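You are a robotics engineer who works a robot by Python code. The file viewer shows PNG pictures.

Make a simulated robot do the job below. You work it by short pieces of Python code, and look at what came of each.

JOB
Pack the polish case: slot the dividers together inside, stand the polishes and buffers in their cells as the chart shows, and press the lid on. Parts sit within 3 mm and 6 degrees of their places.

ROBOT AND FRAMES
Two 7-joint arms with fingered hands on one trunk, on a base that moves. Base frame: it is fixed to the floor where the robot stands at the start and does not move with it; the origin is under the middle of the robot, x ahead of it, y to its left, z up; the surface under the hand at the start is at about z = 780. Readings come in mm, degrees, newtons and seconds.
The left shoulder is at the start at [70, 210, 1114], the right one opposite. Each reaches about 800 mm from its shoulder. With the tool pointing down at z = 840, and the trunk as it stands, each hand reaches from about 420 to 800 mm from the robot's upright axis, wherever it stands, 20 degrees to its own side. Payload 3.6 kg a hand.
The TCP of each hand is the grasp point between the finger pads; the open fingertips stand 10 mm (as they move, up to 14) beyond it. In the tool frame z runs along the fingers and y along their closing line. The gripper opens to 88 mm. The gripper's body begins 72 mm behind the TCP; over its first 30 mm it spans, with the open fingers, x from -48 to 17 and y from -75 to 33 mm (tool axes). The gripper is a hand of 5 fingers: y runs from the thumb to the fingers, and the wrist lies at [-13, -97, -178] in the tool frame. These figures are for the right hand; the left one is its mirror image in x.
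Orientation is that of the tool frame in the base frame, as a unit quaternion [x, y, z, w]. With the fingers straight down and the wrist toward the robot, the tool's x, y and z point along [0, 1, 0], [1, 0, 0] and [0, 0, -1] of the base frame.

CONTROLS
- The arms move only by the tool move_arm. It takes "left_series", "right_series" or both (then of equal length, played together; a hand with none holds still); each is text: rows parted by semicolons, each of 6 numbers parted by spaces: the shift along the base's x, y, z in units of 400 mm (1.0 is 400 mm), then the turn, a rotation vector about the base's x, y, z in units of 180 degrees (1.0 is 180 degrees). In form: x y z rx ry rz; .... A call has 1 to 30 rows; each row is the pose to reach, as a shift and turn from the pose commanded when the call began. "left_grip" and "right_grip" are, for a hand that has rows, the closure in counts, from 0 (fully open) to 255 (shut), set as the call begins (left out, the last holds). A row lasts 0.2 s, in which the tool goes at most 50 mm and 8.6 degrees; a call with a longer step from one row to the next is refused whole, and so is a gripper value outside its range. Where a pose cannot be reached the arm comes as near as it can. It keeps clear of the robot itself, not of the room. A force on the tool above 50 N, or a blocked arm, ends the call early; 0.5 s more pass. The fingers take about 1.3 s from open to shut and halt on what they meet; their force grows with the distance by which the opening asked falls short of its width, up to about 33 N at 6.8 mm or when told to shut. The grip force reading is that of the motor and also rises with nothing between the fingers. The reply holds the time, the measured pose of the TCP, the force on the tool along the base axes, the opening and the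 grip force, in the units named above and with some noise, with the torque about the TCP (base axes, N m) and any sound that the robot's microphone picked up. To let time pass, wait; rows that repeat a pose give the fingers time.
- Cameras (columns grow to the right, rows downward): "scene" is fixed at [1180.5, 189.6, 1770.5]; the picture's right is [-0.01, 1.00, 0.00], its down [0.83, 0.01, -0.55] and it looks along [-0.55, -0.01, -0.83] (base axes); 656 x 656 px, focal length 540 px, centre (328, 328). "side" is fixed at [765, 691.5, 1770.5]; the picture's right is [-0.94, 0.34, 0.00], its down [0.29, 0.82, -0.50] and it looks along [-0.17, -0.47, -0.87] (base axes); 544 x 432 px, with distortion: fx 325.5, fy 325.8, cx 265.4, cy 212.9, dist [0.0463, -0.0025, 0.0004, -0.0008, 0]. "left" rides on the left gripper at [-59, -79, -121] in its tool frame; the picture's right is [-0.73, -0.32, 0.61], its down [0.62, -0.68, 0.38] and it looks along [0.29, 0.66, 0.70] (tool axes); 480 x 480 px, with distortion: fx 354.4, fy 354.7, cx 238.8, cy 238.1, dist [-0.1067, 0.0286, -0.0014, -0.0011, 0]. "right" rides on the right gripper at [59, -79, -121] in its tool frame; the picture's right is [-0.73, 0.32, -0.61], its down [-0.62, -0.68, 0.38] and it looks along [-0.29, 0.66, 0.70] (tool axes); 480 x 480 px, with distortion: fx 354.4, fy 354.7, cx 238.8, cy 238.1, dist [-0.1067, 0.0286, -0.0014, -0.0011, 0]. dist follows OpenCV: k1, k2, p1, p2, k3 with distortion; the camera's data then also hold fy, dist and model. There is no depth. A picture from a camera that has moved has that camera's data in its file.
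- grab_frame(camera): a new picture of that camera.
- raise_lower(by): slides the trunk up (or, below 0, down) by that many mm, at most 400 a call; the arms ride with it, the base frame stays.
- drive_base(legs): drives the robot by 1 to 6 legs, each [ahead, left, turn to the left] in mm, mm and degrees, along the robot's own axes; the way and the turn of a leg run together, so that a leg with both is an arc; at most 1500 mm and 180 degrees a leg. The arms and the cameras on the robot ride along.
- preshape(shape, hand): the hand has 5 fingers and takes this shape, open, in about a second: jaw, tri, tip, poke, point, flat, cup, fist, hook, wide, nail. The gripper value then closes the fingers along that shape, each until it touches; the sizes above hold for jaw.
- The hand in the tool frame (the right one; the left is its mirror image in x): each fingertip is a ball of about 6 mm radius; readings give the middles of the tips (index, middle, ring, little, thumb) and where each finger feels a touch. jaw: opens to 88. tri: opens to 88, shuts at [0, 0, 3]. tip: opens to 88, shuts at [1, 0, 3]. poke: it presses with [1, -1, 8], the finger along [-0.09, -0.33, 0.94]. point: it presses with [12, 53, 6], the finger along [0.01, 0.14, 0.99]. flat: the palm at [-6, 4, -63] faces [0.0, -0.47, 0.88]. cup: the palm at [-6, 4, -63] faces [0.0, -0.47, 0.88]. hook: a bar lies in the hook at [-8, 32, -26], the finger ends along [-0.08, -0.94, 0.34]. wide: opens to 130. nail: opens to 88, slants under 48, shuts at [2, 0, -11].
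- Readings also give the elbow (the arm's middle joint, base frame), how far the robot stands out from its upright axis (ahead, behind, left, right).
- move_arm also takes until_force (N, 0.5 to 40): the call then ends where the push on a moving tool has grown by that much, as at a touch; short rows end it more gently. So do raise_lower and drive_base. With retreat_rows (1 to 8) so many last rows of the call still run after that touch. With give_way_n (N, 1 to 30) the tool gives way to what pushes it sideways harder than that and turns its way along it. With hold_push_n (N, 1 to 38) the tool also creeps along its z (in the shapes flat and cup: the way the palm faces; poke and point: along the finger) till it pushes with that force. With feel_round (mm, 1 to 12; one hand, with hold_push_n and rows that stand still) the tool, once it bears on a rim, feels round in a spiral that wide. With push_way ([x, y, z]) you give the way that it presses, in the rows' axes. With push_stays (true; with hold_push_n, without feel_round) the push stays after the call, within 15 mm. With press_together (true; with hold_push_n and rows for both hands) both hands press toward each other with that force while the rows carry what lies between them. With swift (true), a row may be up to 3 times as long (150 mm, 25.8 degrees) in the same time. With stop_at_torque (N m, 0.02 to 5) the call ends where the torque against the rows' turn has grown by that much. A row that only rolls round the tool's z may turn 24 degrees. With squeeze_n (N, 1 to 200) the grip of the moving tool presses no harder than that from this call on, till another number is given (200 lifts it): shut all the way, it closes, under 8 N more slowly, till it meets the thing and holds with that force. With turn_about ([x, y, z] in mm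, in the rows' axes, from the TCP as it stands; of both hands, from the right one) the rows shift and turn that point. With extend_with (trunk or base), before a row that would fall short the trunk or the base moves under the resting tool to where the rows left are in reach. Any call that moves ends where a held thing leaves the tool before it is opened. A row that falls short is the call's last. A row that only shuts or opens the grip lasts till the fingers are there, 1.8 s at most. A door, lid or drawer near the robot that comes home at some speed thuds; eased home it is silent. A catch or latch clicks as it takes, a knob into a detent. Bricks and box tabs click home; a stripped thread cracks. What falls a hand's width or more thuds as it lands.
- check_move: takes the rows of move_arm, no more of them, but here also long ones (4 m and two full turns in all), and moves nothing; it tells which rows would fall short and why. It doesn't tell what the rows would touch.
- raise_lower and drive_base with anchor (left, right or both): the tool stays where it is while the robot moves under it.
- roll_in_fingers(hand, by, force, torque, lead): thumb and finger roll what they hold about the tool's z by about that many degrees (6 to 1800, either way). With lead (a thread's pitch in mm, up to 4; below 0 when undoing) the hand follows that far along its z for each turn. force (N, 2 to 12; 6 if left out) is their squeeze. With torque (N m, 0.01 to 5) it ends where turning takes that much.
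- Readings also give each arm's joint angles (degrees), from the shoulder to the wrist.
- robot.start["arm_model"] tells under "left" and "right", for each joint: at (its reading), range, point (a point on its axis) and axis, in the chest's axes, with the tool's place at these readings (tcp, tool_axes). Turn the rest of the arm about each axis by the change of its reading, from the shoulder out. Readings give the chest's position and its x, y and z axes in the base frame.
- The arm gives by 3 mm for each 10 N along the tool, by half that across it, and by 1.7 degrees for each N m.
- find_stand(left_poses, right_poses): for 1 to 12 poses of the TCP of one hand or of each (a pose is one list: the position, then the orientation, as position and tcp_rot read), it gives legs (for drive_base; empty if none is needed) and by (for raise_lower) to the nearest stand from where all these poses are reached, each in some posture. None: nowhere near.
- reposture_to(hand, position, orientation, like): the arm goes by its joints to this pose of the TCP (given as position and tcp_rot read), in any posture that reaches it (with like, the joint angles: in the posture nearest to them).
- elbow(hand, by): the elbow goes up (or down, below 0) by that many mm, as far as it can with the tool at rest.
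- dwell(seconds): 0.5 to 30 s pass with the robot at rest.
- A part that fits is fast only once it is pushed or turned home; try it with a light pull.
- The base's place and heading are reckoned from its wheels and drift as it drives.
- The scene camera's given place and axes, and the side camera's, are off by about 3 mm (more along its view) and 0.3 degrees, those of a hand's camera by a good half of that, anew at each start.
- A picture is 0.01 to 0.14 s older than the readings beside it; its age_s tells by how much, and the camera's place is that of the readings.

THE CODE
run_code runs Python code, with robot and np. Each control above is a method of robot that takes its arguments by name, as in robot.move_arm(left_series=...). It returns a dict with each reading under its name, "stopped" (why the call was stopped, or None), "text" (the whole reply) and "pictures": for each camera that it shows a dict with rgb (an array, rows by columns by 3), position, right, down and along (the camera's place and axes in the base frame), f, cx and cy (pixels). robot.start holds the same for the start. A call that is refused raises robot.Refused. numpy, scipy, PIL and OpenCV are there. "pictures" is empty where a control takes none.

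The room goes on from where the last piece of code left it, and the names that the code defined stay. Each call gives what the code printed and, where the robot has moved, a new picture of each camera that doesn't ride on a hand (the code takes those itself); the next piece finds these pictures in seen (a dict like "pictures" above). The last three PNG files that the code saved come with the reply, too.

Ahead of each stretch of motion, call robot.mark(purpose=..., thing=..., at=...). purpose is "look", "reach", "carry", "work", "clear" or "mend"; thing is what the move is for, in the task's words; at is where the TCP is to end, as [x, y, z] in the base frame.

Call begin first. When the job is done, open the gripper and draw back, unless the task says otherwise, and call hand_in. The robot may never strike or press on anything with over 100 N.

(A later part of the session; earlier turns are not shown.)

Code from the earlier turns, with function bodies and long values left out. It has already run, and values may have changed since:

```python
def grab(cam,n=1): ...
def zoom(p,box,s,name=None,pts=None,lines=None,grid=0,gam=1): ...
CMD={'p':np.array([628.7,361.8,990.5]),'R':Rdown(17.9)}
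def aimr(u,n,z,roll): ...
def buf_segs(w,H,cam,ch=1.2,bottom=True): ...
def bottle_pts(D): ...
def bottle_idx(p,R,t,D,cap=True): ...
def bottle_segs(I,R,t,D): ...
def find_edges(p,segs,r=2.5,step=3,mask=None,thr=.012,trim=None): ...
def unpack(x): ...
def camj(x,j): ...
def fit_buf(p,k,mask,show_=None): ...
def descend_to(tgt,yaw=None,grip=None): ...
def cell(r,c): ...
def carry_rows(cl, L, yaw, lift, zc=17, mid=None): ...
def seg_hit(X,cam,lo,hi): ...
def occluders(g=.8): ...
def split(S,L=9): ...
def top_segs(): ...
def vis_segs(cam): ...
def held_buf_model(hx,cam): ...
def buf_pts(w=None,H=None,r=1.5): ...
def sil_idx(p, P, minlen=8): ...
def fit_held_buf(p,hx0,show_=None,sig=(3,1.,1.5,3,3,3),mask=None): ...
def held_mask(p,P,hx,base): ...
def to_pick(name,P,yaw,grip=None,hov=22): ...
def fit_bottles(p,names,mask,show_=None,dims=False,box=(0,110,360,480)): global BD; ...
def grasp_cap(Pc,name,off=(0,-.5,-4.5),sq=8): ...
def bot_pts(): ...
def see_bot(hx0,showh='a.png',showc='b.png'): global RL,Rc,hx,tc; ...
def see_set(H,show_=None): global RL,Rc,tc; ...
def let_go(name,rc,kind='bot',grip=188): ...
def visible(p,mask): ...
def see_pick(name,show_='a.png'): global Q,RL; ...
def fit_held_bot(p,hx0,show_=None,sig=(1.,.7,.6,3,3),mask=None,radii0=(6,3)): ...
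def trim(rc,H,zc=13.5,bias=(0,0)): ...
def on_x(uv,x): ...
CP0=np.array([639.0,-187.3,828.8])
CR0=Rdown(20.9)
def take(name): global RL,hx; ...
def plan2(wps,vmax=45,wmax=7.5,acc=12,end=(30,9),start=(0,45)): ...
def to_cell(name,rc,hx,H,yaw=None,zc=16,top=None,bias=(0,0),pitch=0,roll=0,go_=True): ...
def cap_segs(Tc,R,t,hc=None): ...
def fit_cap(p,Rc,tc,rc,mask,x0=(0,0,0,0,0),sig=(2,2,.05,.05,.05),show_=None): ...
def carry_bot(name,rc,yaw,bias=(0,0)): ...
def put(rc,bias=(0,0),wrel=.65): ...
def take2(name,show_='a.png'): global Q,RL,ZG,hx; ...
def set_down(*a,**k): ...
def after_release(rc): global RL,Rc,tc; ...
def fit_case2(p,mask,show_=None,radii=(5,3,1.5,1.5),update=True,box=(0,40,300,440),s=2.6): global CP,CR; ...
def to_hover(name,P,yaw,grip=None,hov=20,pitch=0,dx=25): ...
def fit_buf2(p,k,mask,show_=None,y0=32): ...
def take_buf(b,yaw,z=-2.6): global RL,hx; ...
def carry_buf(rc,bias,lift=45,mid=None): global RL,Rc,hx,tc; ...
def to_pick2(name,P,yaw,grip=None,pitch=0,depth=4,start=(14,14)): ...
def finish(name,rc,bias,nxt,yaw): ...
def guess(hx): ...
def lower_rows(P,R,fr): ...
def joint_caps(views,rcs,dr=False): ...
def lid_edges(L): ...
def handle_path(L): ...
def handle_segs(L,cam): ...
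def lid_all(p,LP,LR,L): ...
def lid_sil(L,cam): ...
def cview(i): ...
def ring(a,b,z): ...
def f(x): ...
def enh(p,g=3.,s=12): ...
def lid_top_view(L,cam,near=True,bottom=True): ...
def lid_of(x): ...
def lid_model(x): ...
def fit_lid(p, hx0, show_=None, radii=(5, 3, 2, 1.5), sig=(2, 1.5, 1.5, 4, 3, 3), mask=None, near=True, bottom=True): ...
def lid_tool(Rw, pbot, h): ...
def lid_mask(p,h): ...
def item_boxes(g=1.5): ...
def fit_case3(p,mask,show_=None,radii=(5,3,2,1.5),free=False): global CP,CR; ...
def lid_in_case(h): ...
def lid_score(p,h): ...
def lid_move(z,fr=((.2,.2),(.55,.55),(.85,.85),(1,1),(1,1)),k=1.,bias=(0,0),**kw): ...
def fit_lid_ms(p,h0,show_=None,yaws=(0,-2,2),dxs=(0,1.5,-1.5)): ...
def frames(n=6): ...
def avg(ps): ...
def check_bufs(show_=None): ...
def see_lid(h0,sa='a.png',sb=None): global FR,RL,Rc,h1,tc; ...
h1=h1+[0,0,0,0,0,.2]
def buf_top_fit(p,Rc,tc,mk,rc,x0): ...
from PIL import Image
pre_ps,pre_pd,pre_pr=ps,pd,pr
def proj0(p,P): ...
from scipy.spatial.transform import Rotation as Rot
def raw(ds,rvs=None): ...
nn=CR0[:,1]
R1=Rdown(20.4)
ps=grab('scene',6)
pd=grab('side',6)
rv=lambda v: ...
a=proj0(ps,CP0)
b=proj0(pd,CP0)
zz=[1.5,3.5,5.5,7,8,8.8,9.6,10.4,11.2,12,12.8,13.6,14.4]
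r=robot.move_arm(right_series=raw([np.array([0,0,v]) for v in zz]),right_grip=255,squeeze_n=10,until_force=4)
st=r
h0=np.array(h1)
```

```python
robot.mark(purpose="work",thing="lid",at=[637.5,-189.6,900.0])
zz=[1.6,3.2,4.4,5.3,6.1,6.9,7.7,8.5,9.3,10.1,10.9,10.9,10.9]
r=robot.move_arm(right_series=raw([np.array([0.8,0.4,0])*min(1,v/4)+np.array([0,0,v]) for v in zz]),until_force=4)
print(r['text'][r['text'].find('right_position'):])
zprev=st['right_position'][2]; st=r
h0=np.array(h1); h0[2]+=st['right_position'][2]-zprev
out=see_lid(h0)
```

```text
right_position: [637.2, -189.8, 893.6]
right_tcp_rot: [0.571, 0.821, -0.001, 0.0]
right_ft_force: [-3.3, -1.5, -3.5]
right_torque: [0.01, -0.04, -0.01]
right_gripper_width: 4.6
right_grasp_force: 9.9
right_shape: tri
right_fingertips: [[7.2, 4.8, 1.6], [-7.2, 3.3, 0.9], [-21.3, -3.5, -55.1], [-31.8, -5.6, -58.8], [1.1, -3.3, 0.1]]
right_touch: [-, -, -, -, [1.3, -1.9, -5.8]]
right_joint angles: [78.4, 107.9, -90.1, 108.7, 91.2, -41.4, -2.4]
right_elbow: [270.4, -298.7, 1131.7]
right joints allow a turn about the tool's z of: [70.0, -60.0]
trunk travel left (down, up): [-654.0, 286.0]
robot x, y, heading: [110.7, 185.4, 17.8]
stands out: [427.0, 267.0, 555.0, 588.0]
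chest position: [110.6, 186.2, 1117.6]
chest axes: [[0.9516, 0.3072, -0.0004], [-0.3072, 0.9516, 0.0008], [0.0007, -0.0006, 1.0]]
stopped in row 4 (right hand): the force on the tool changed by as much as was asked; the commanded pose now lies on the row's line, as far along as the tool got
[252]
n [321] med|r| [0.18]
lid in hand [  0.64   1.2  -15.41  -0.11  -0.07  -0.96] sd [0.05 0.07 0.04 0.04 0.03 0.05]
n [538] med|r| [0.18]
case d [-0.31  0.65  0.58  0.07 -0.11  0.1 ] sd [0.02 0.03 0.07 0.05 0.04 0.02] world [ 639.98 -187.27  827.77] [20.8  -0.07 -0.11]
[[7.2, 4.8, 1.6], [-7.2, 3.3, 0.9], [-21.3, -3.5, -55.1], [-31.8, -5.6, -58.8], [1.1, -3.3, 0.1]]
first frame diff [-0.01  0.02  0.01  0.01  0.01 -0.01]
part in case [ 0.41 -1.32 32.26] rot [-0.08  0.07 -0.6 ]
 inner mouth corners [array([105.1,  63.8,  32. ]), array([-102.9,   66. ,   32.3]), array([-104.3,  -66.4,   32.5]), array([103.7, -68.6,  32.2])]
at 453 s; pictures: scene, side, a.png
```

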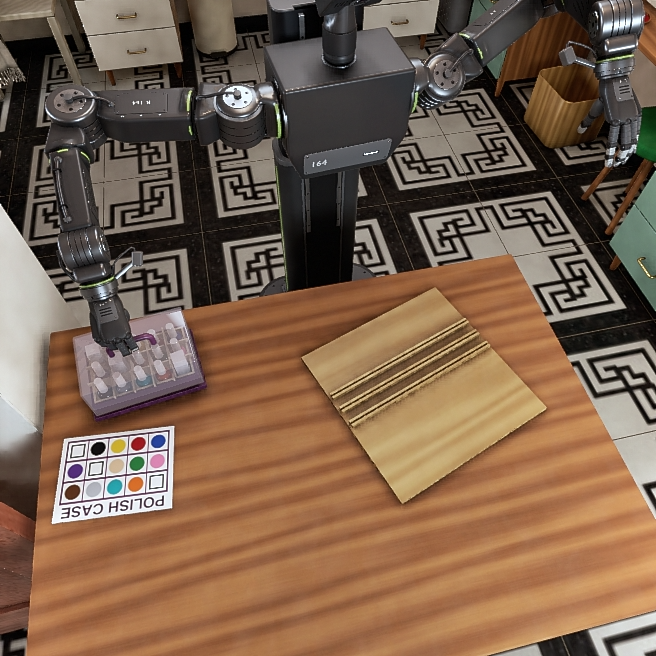

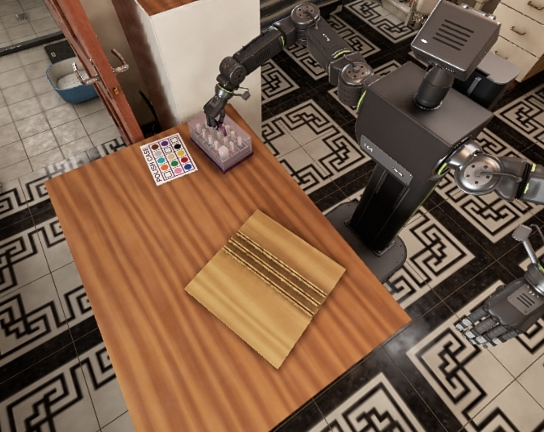

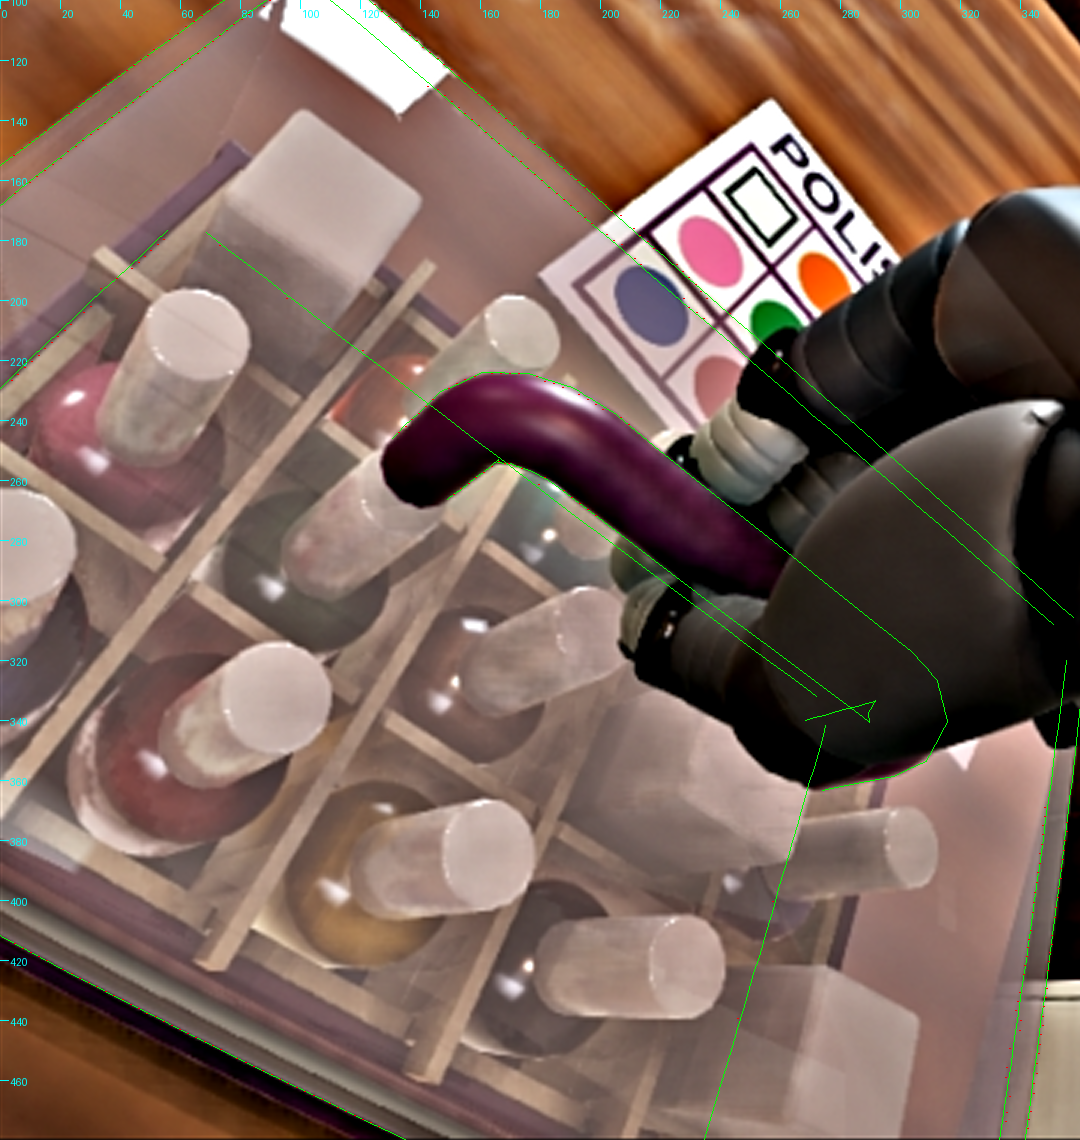

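```python
try:
    print(check_bufs())
except Exception as e:
    print('err',repr(e))
robot.mark(purpose="clear",thing="lid",at=[637.2,-189.8,893.6])
st=robot.move_arm(right_series="0 0 0 0 0 0",right_grip=140,squeeze_n=200)
print(st['text'][st['text'].find('right_position'):st['text'].find('right_joint')], st['stopped'])
```

```text
(0, 0) [-0.64  0.84 -2.19 -0.02] [0.31 0.14 0.58 0.3 ] 28
err ValueError('need at least one array to concatenate')
right_position: [637.7, -189.6, 893.9]
right_tcp_rot: [0.57, 0.821, -0.002, 0.0]
right_ft_force: [1.0, -0.7, -0.3]
right_mean force: [-0.58, -0.26, -0.66]
right_torque: [-0.01, 0.04, -0.01]
right_gripper_width: 39.6
right_grasp_force: 0.1
right_shape: tri
right_fingertips: [[6.9, 24.7, 2.7], [-7.6, 25.5, 4.1], [-20.7, -5.8, -47.1], [-29.8, -7.1, -51.6], [0.0, -27.1, 1.9]]
 None
at 455 s; pictures: scene, side
```

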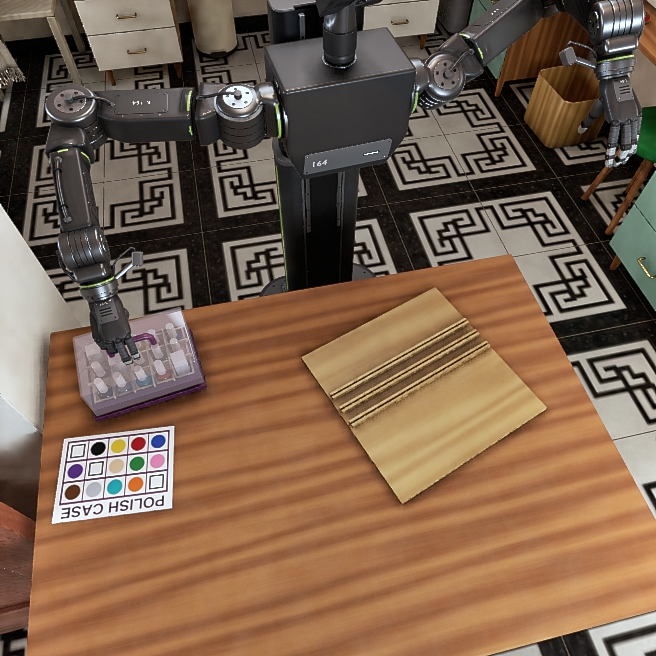

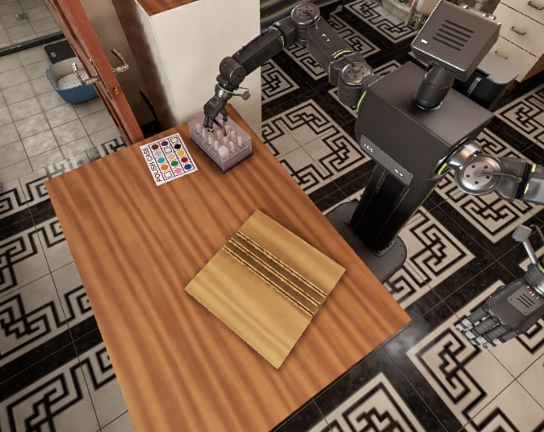

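```python
ups=[6,20,45,75,102,122,135,140]
back=[0,0,1,6,15,25,32,35]
dsx=[np.array([0,0,u_])-k_*nn+0.4*k_*CR0[:,0] for u_,k_ in zip(ups,back)]
rows=raw(dsx)
c=robot.check_move(right_series=rows); print(c['text'])
```

```text
every row is in reach
right fingertips at the last pose, as now bent (base frame): [[622.0, -173.0, 1030.0], [628.0, -186.0, 1029.0], [602.0, -210.0, 1080.0], [605.0, -219.0, 1085.0], [575.0, -198.0, 1031.0]]
at 455 s; pictures: scene, side
```

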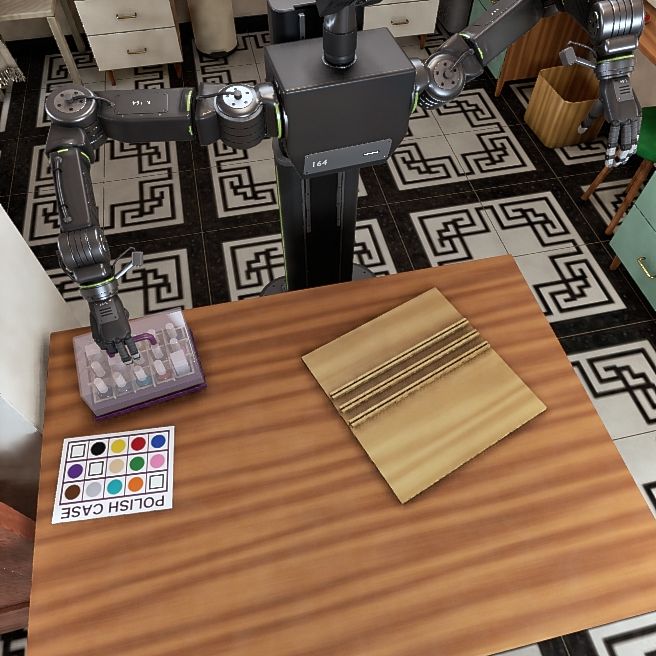

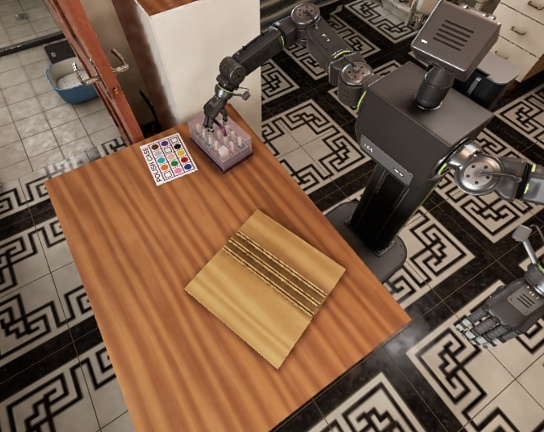

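```python
last_close=grab('right',5)
endp=np.array(st['right_position'])+dsx[-1]
robot.mark(purpose="clear",thing="lid",at=[float(v) for v in endp])
st=robot.move_arm(right_series=rows,right_grip=0)
print(st['text'][st['text'].find('right_position'):])
CMD['p']=endp
ps=grab('scene',6); pd=grab('side',6); pr=grab('right',5)
zoom(ps,(35,280,225,530),5,'a.png')
zoom(pd,(int(b[0])-50,int(b[1])-50,int(b[0])+50,int(b[1])+40),9,'b.png')
Image.fromarray(np.asarray(pr['rgb']).astype(np.uint8)).resize((1100,1100),Image.BICUBIC).save('c.png')
```

```text
right_position: [600.4, -189.2, 1035.1]
right_tcp_rot: [0.57, 0.821, -0.002, 0.001]
right_ft_force: [-0.1, -1.2, -0.2]
right_torque: [0.02, 0.01, -0.01]
right_gripper_width: 81.3
right_grasp_force: 0.0
right_shape: tri
right_fingertips: [[7.1, 47.9, 3.1], [-7.2, 50.1, 4.3], [-20.7, -5.8, -47.1], [-29.8, -7.1, -51.6], [-0.1, -50.6, 1.0]]
right_joint angles: [83.4, 113.4, -66.9, 113.2, 99.8, -67.6, -1.0]
right_elbow: [241.8, -299.2, 1136.6]
right joints allow a turn about the tool's z of: [130.0, -40.0]
trunk travel left (down, up): [-654.0, 286.0]
robot x, y, heading: [110.7, 185.5, 17.8]
stands out: [427.0, 267.0, 556.0, 583.0]
chest position: [109.6, 185.6, 1112.2]
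chest axes: [[0.9516, 0.3073, -0.0006], [-0.3073, 0.9516, 0.0003], [0.0007, -0.0001, 1.0]]
at 459 s; pictures: scene, side, a.png, b.png, c.png
```

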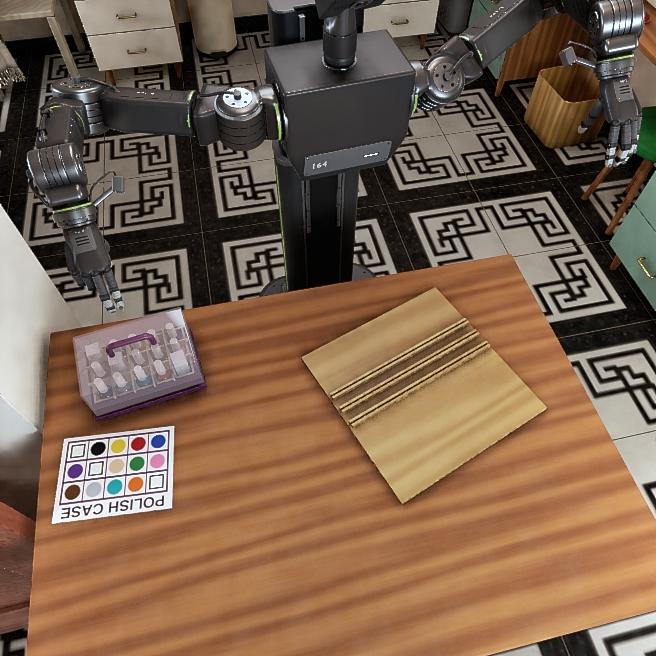

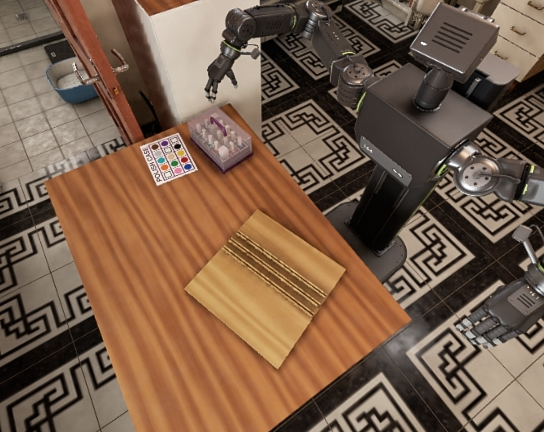

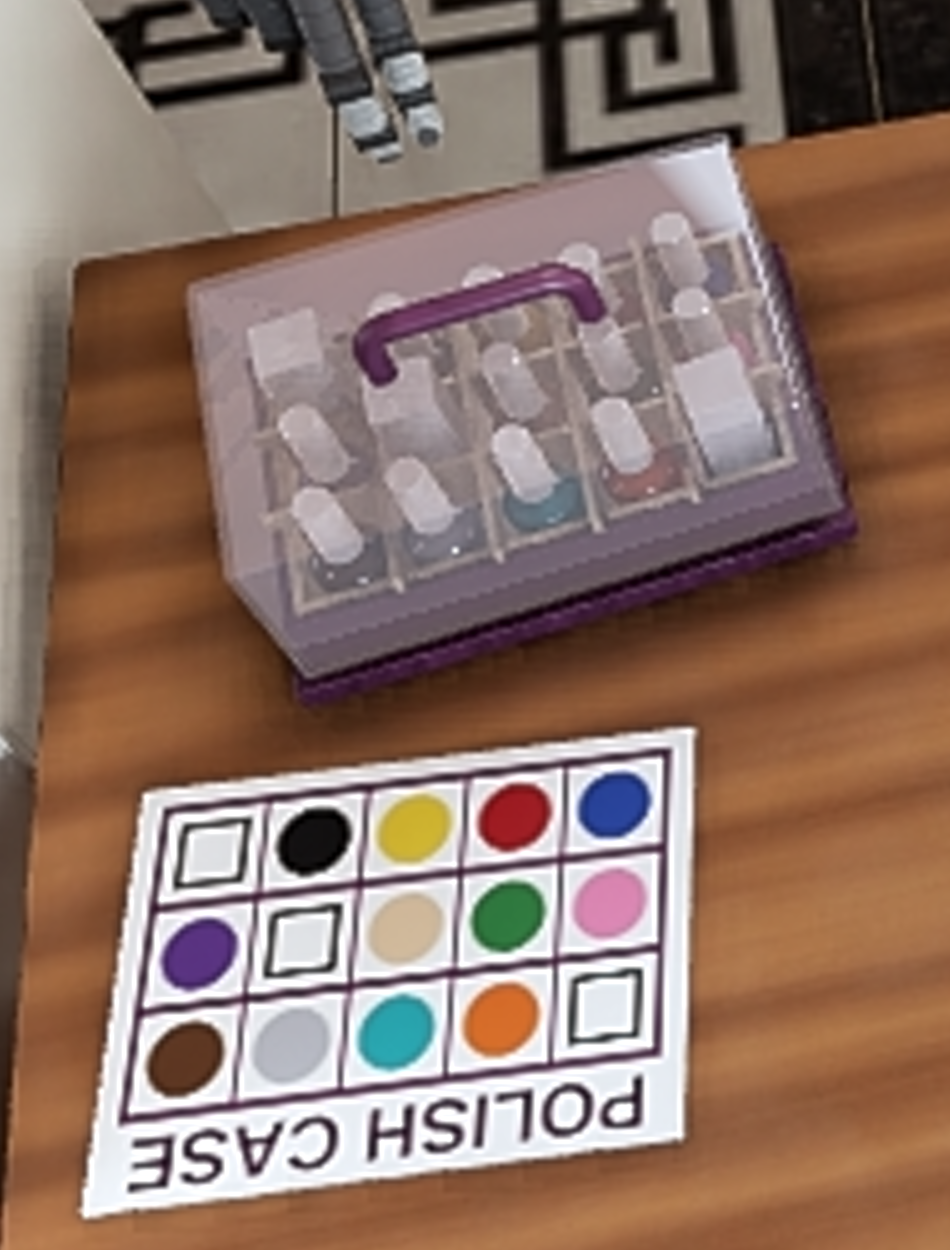

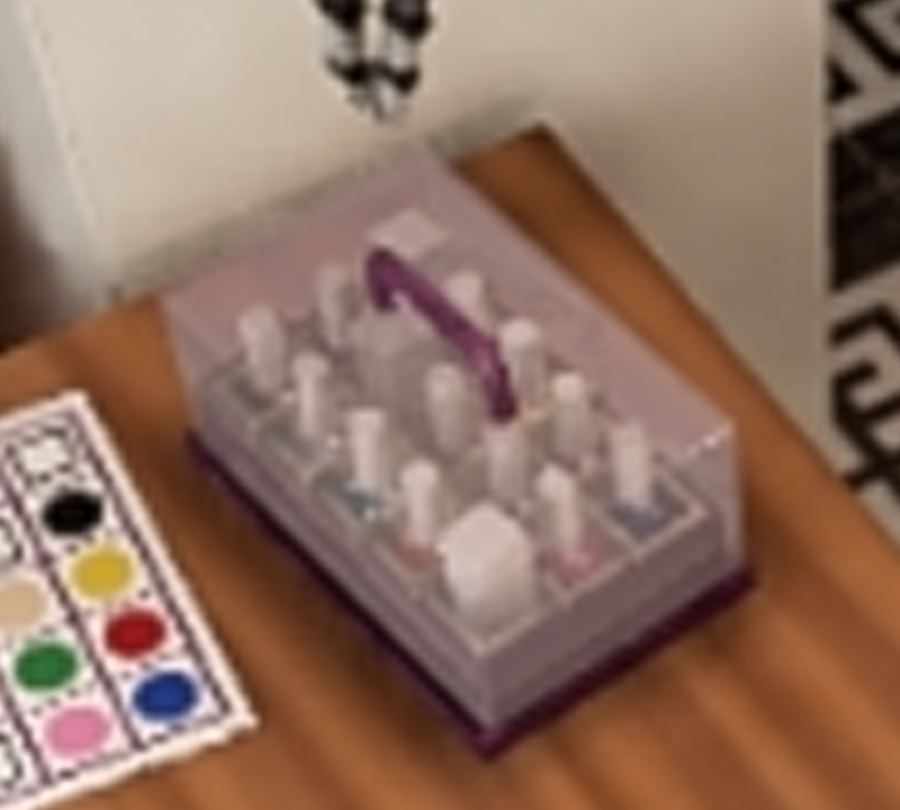

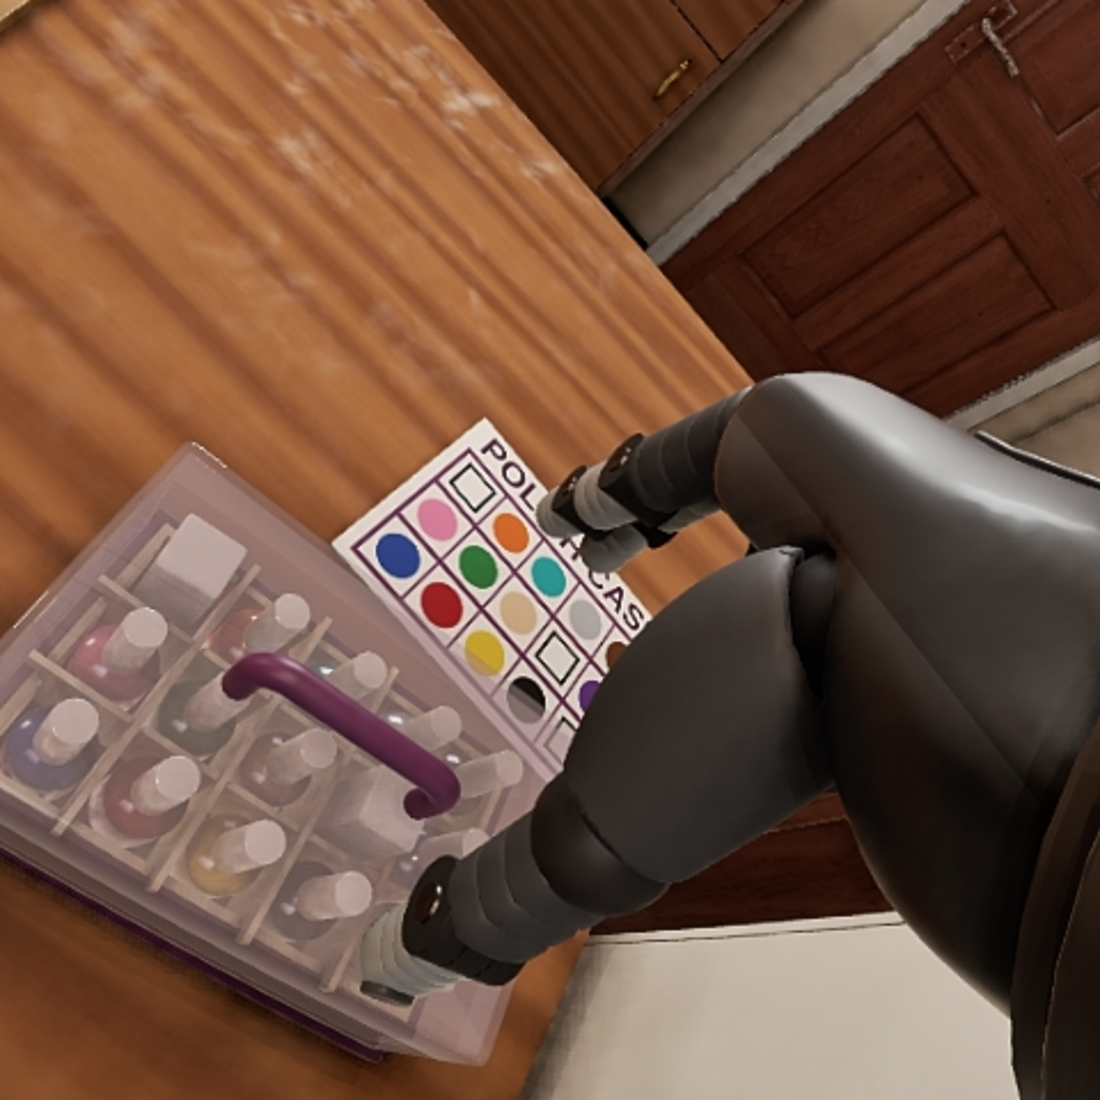

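```python
import cv2
A=np.asarray(pre_ps['rgb']).astype(np.float32); B=np.asarray(ps['rgb']).astype(np.float32)
def loc(P,w=7):
    u,v=proj0(ps,P); u=int(round(u)); v=int(round(v))
    ga=cv2.cvtColor(A,cv2.COLOR_RGB2GRAY); gb=cv2.cvtColor(B,cv2.COLOR_RGB2GRAY)
    t=ga[v-w:v+w+1,u-w:u+w+1]; im=gb[v-w-3:v+w+4,u-w-3:u+w+4]
    M=np.array([[1,0,3],[0,1,3]],np.float32)
    try:
        cc,M=cv2.findTransformECC(t,im,M,cv2.MOTION_TRANSLATION,(3,100,1e-5),None,1)
        return np.round(M[:,2]-3,2),round(cc,2)
    except Exception as e: return None
for j,yy in enumerate((40,0,-40)):
    print([loc(CP0+CR0@np.array([xx,yy,-40.0])) for xx in (80,40,0,-40,-80)])
box=(70,305,215,420)
def cr(X): return cv2.resize(X[box[1]:box[3],box[0]:box[2]],None,fx=7,fy=7,interpolation=cv2.INTER_CUBIC)
Image.fromarray(np.clip(np.vstack([cr(A),cr(B)]),0,255).astype(np.uint8)).save('a.png')
```

```text
[(array([-0.01,  0.01], dtype=float32), 1.0), (array([-0.  , -0.02], dtype=float32), 0.99), (array([-0.  , -0.05], dtype=float32), 0.99), (array([-0.1 , -0.21], dtype=float32), 0.97), (array([ 0.06, -0.04], dtype=float32), 0.99)]
[(array([0.02, 0.03], dtype=float32), 1.0), (array([-0.11, -0.3 ], dtype=float32), 0.98), (array([-0.07, -0.03], dtype=float32), 0.77), (array([-0.06, -0.02], dtype=float32), 0.85), (array([-0.01, -0.05], dtype=float32), 0.99)]
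[(array([ 0.05, -0.04], dtype=float32), 1.0), (array([ 0.2 , -0.23], dtype=float32), 0.95), (array([-5.84,  1.63], dtype=float32), 0.8), None, (array([-0.03, -0.11], dtype=float32), 0.93)]
at 459 s; pictures: a.png
```

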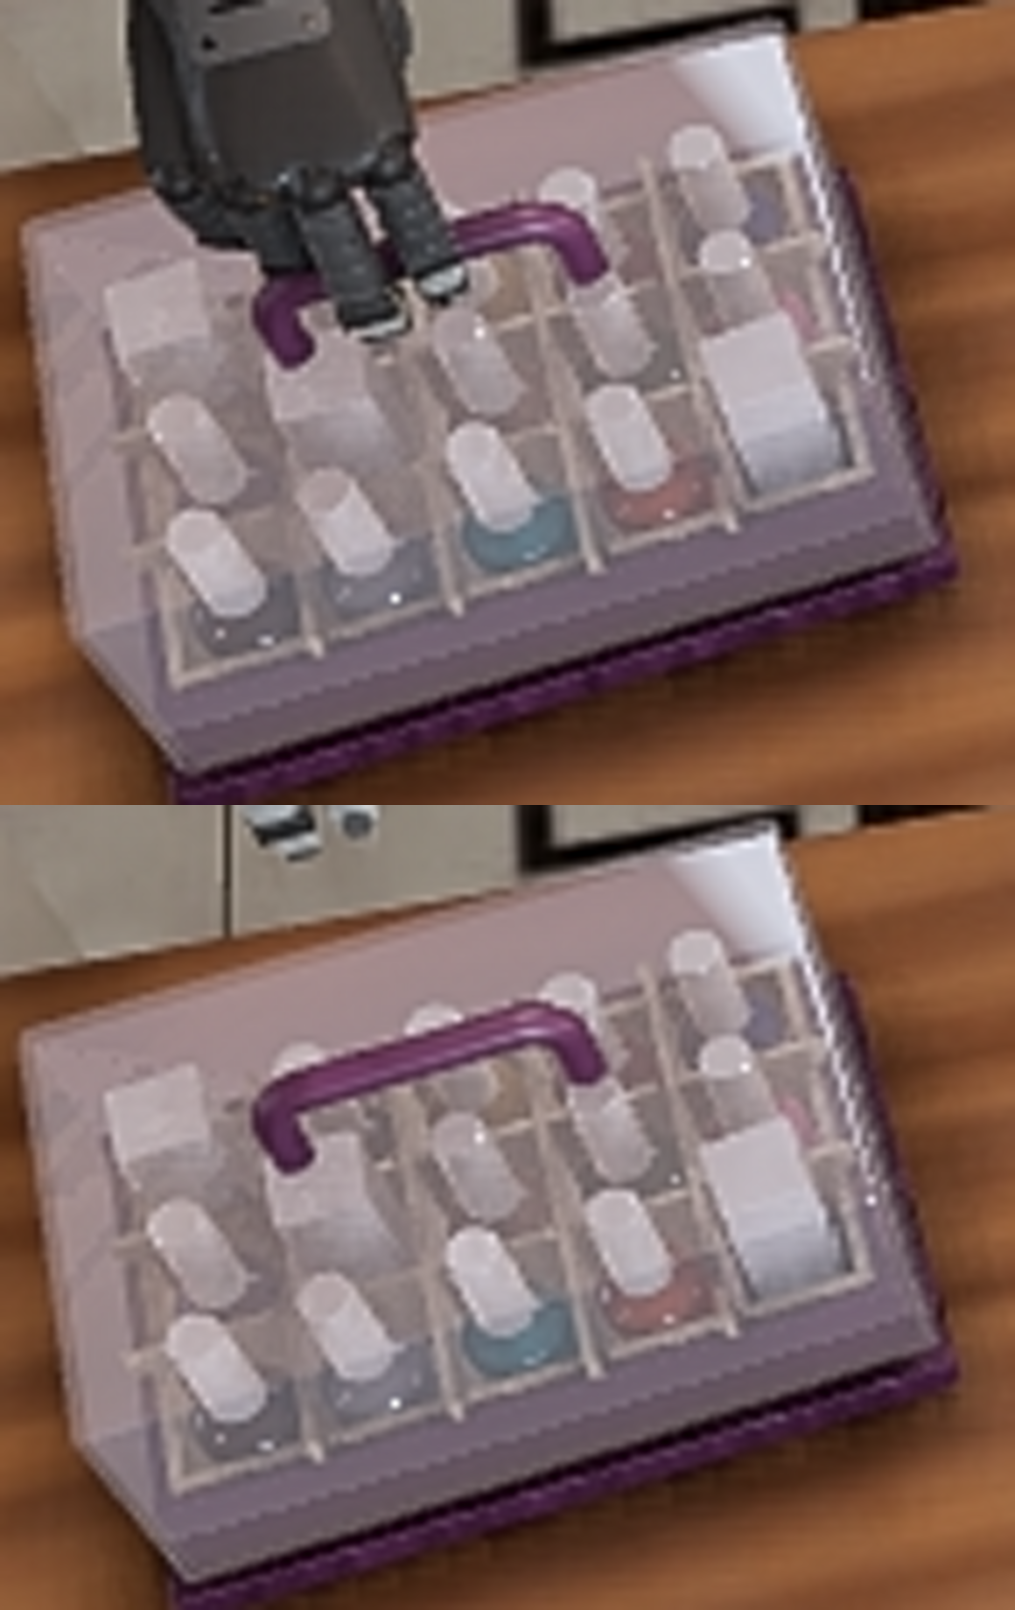

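Request:
hand_in()

```text
Handed in.
```

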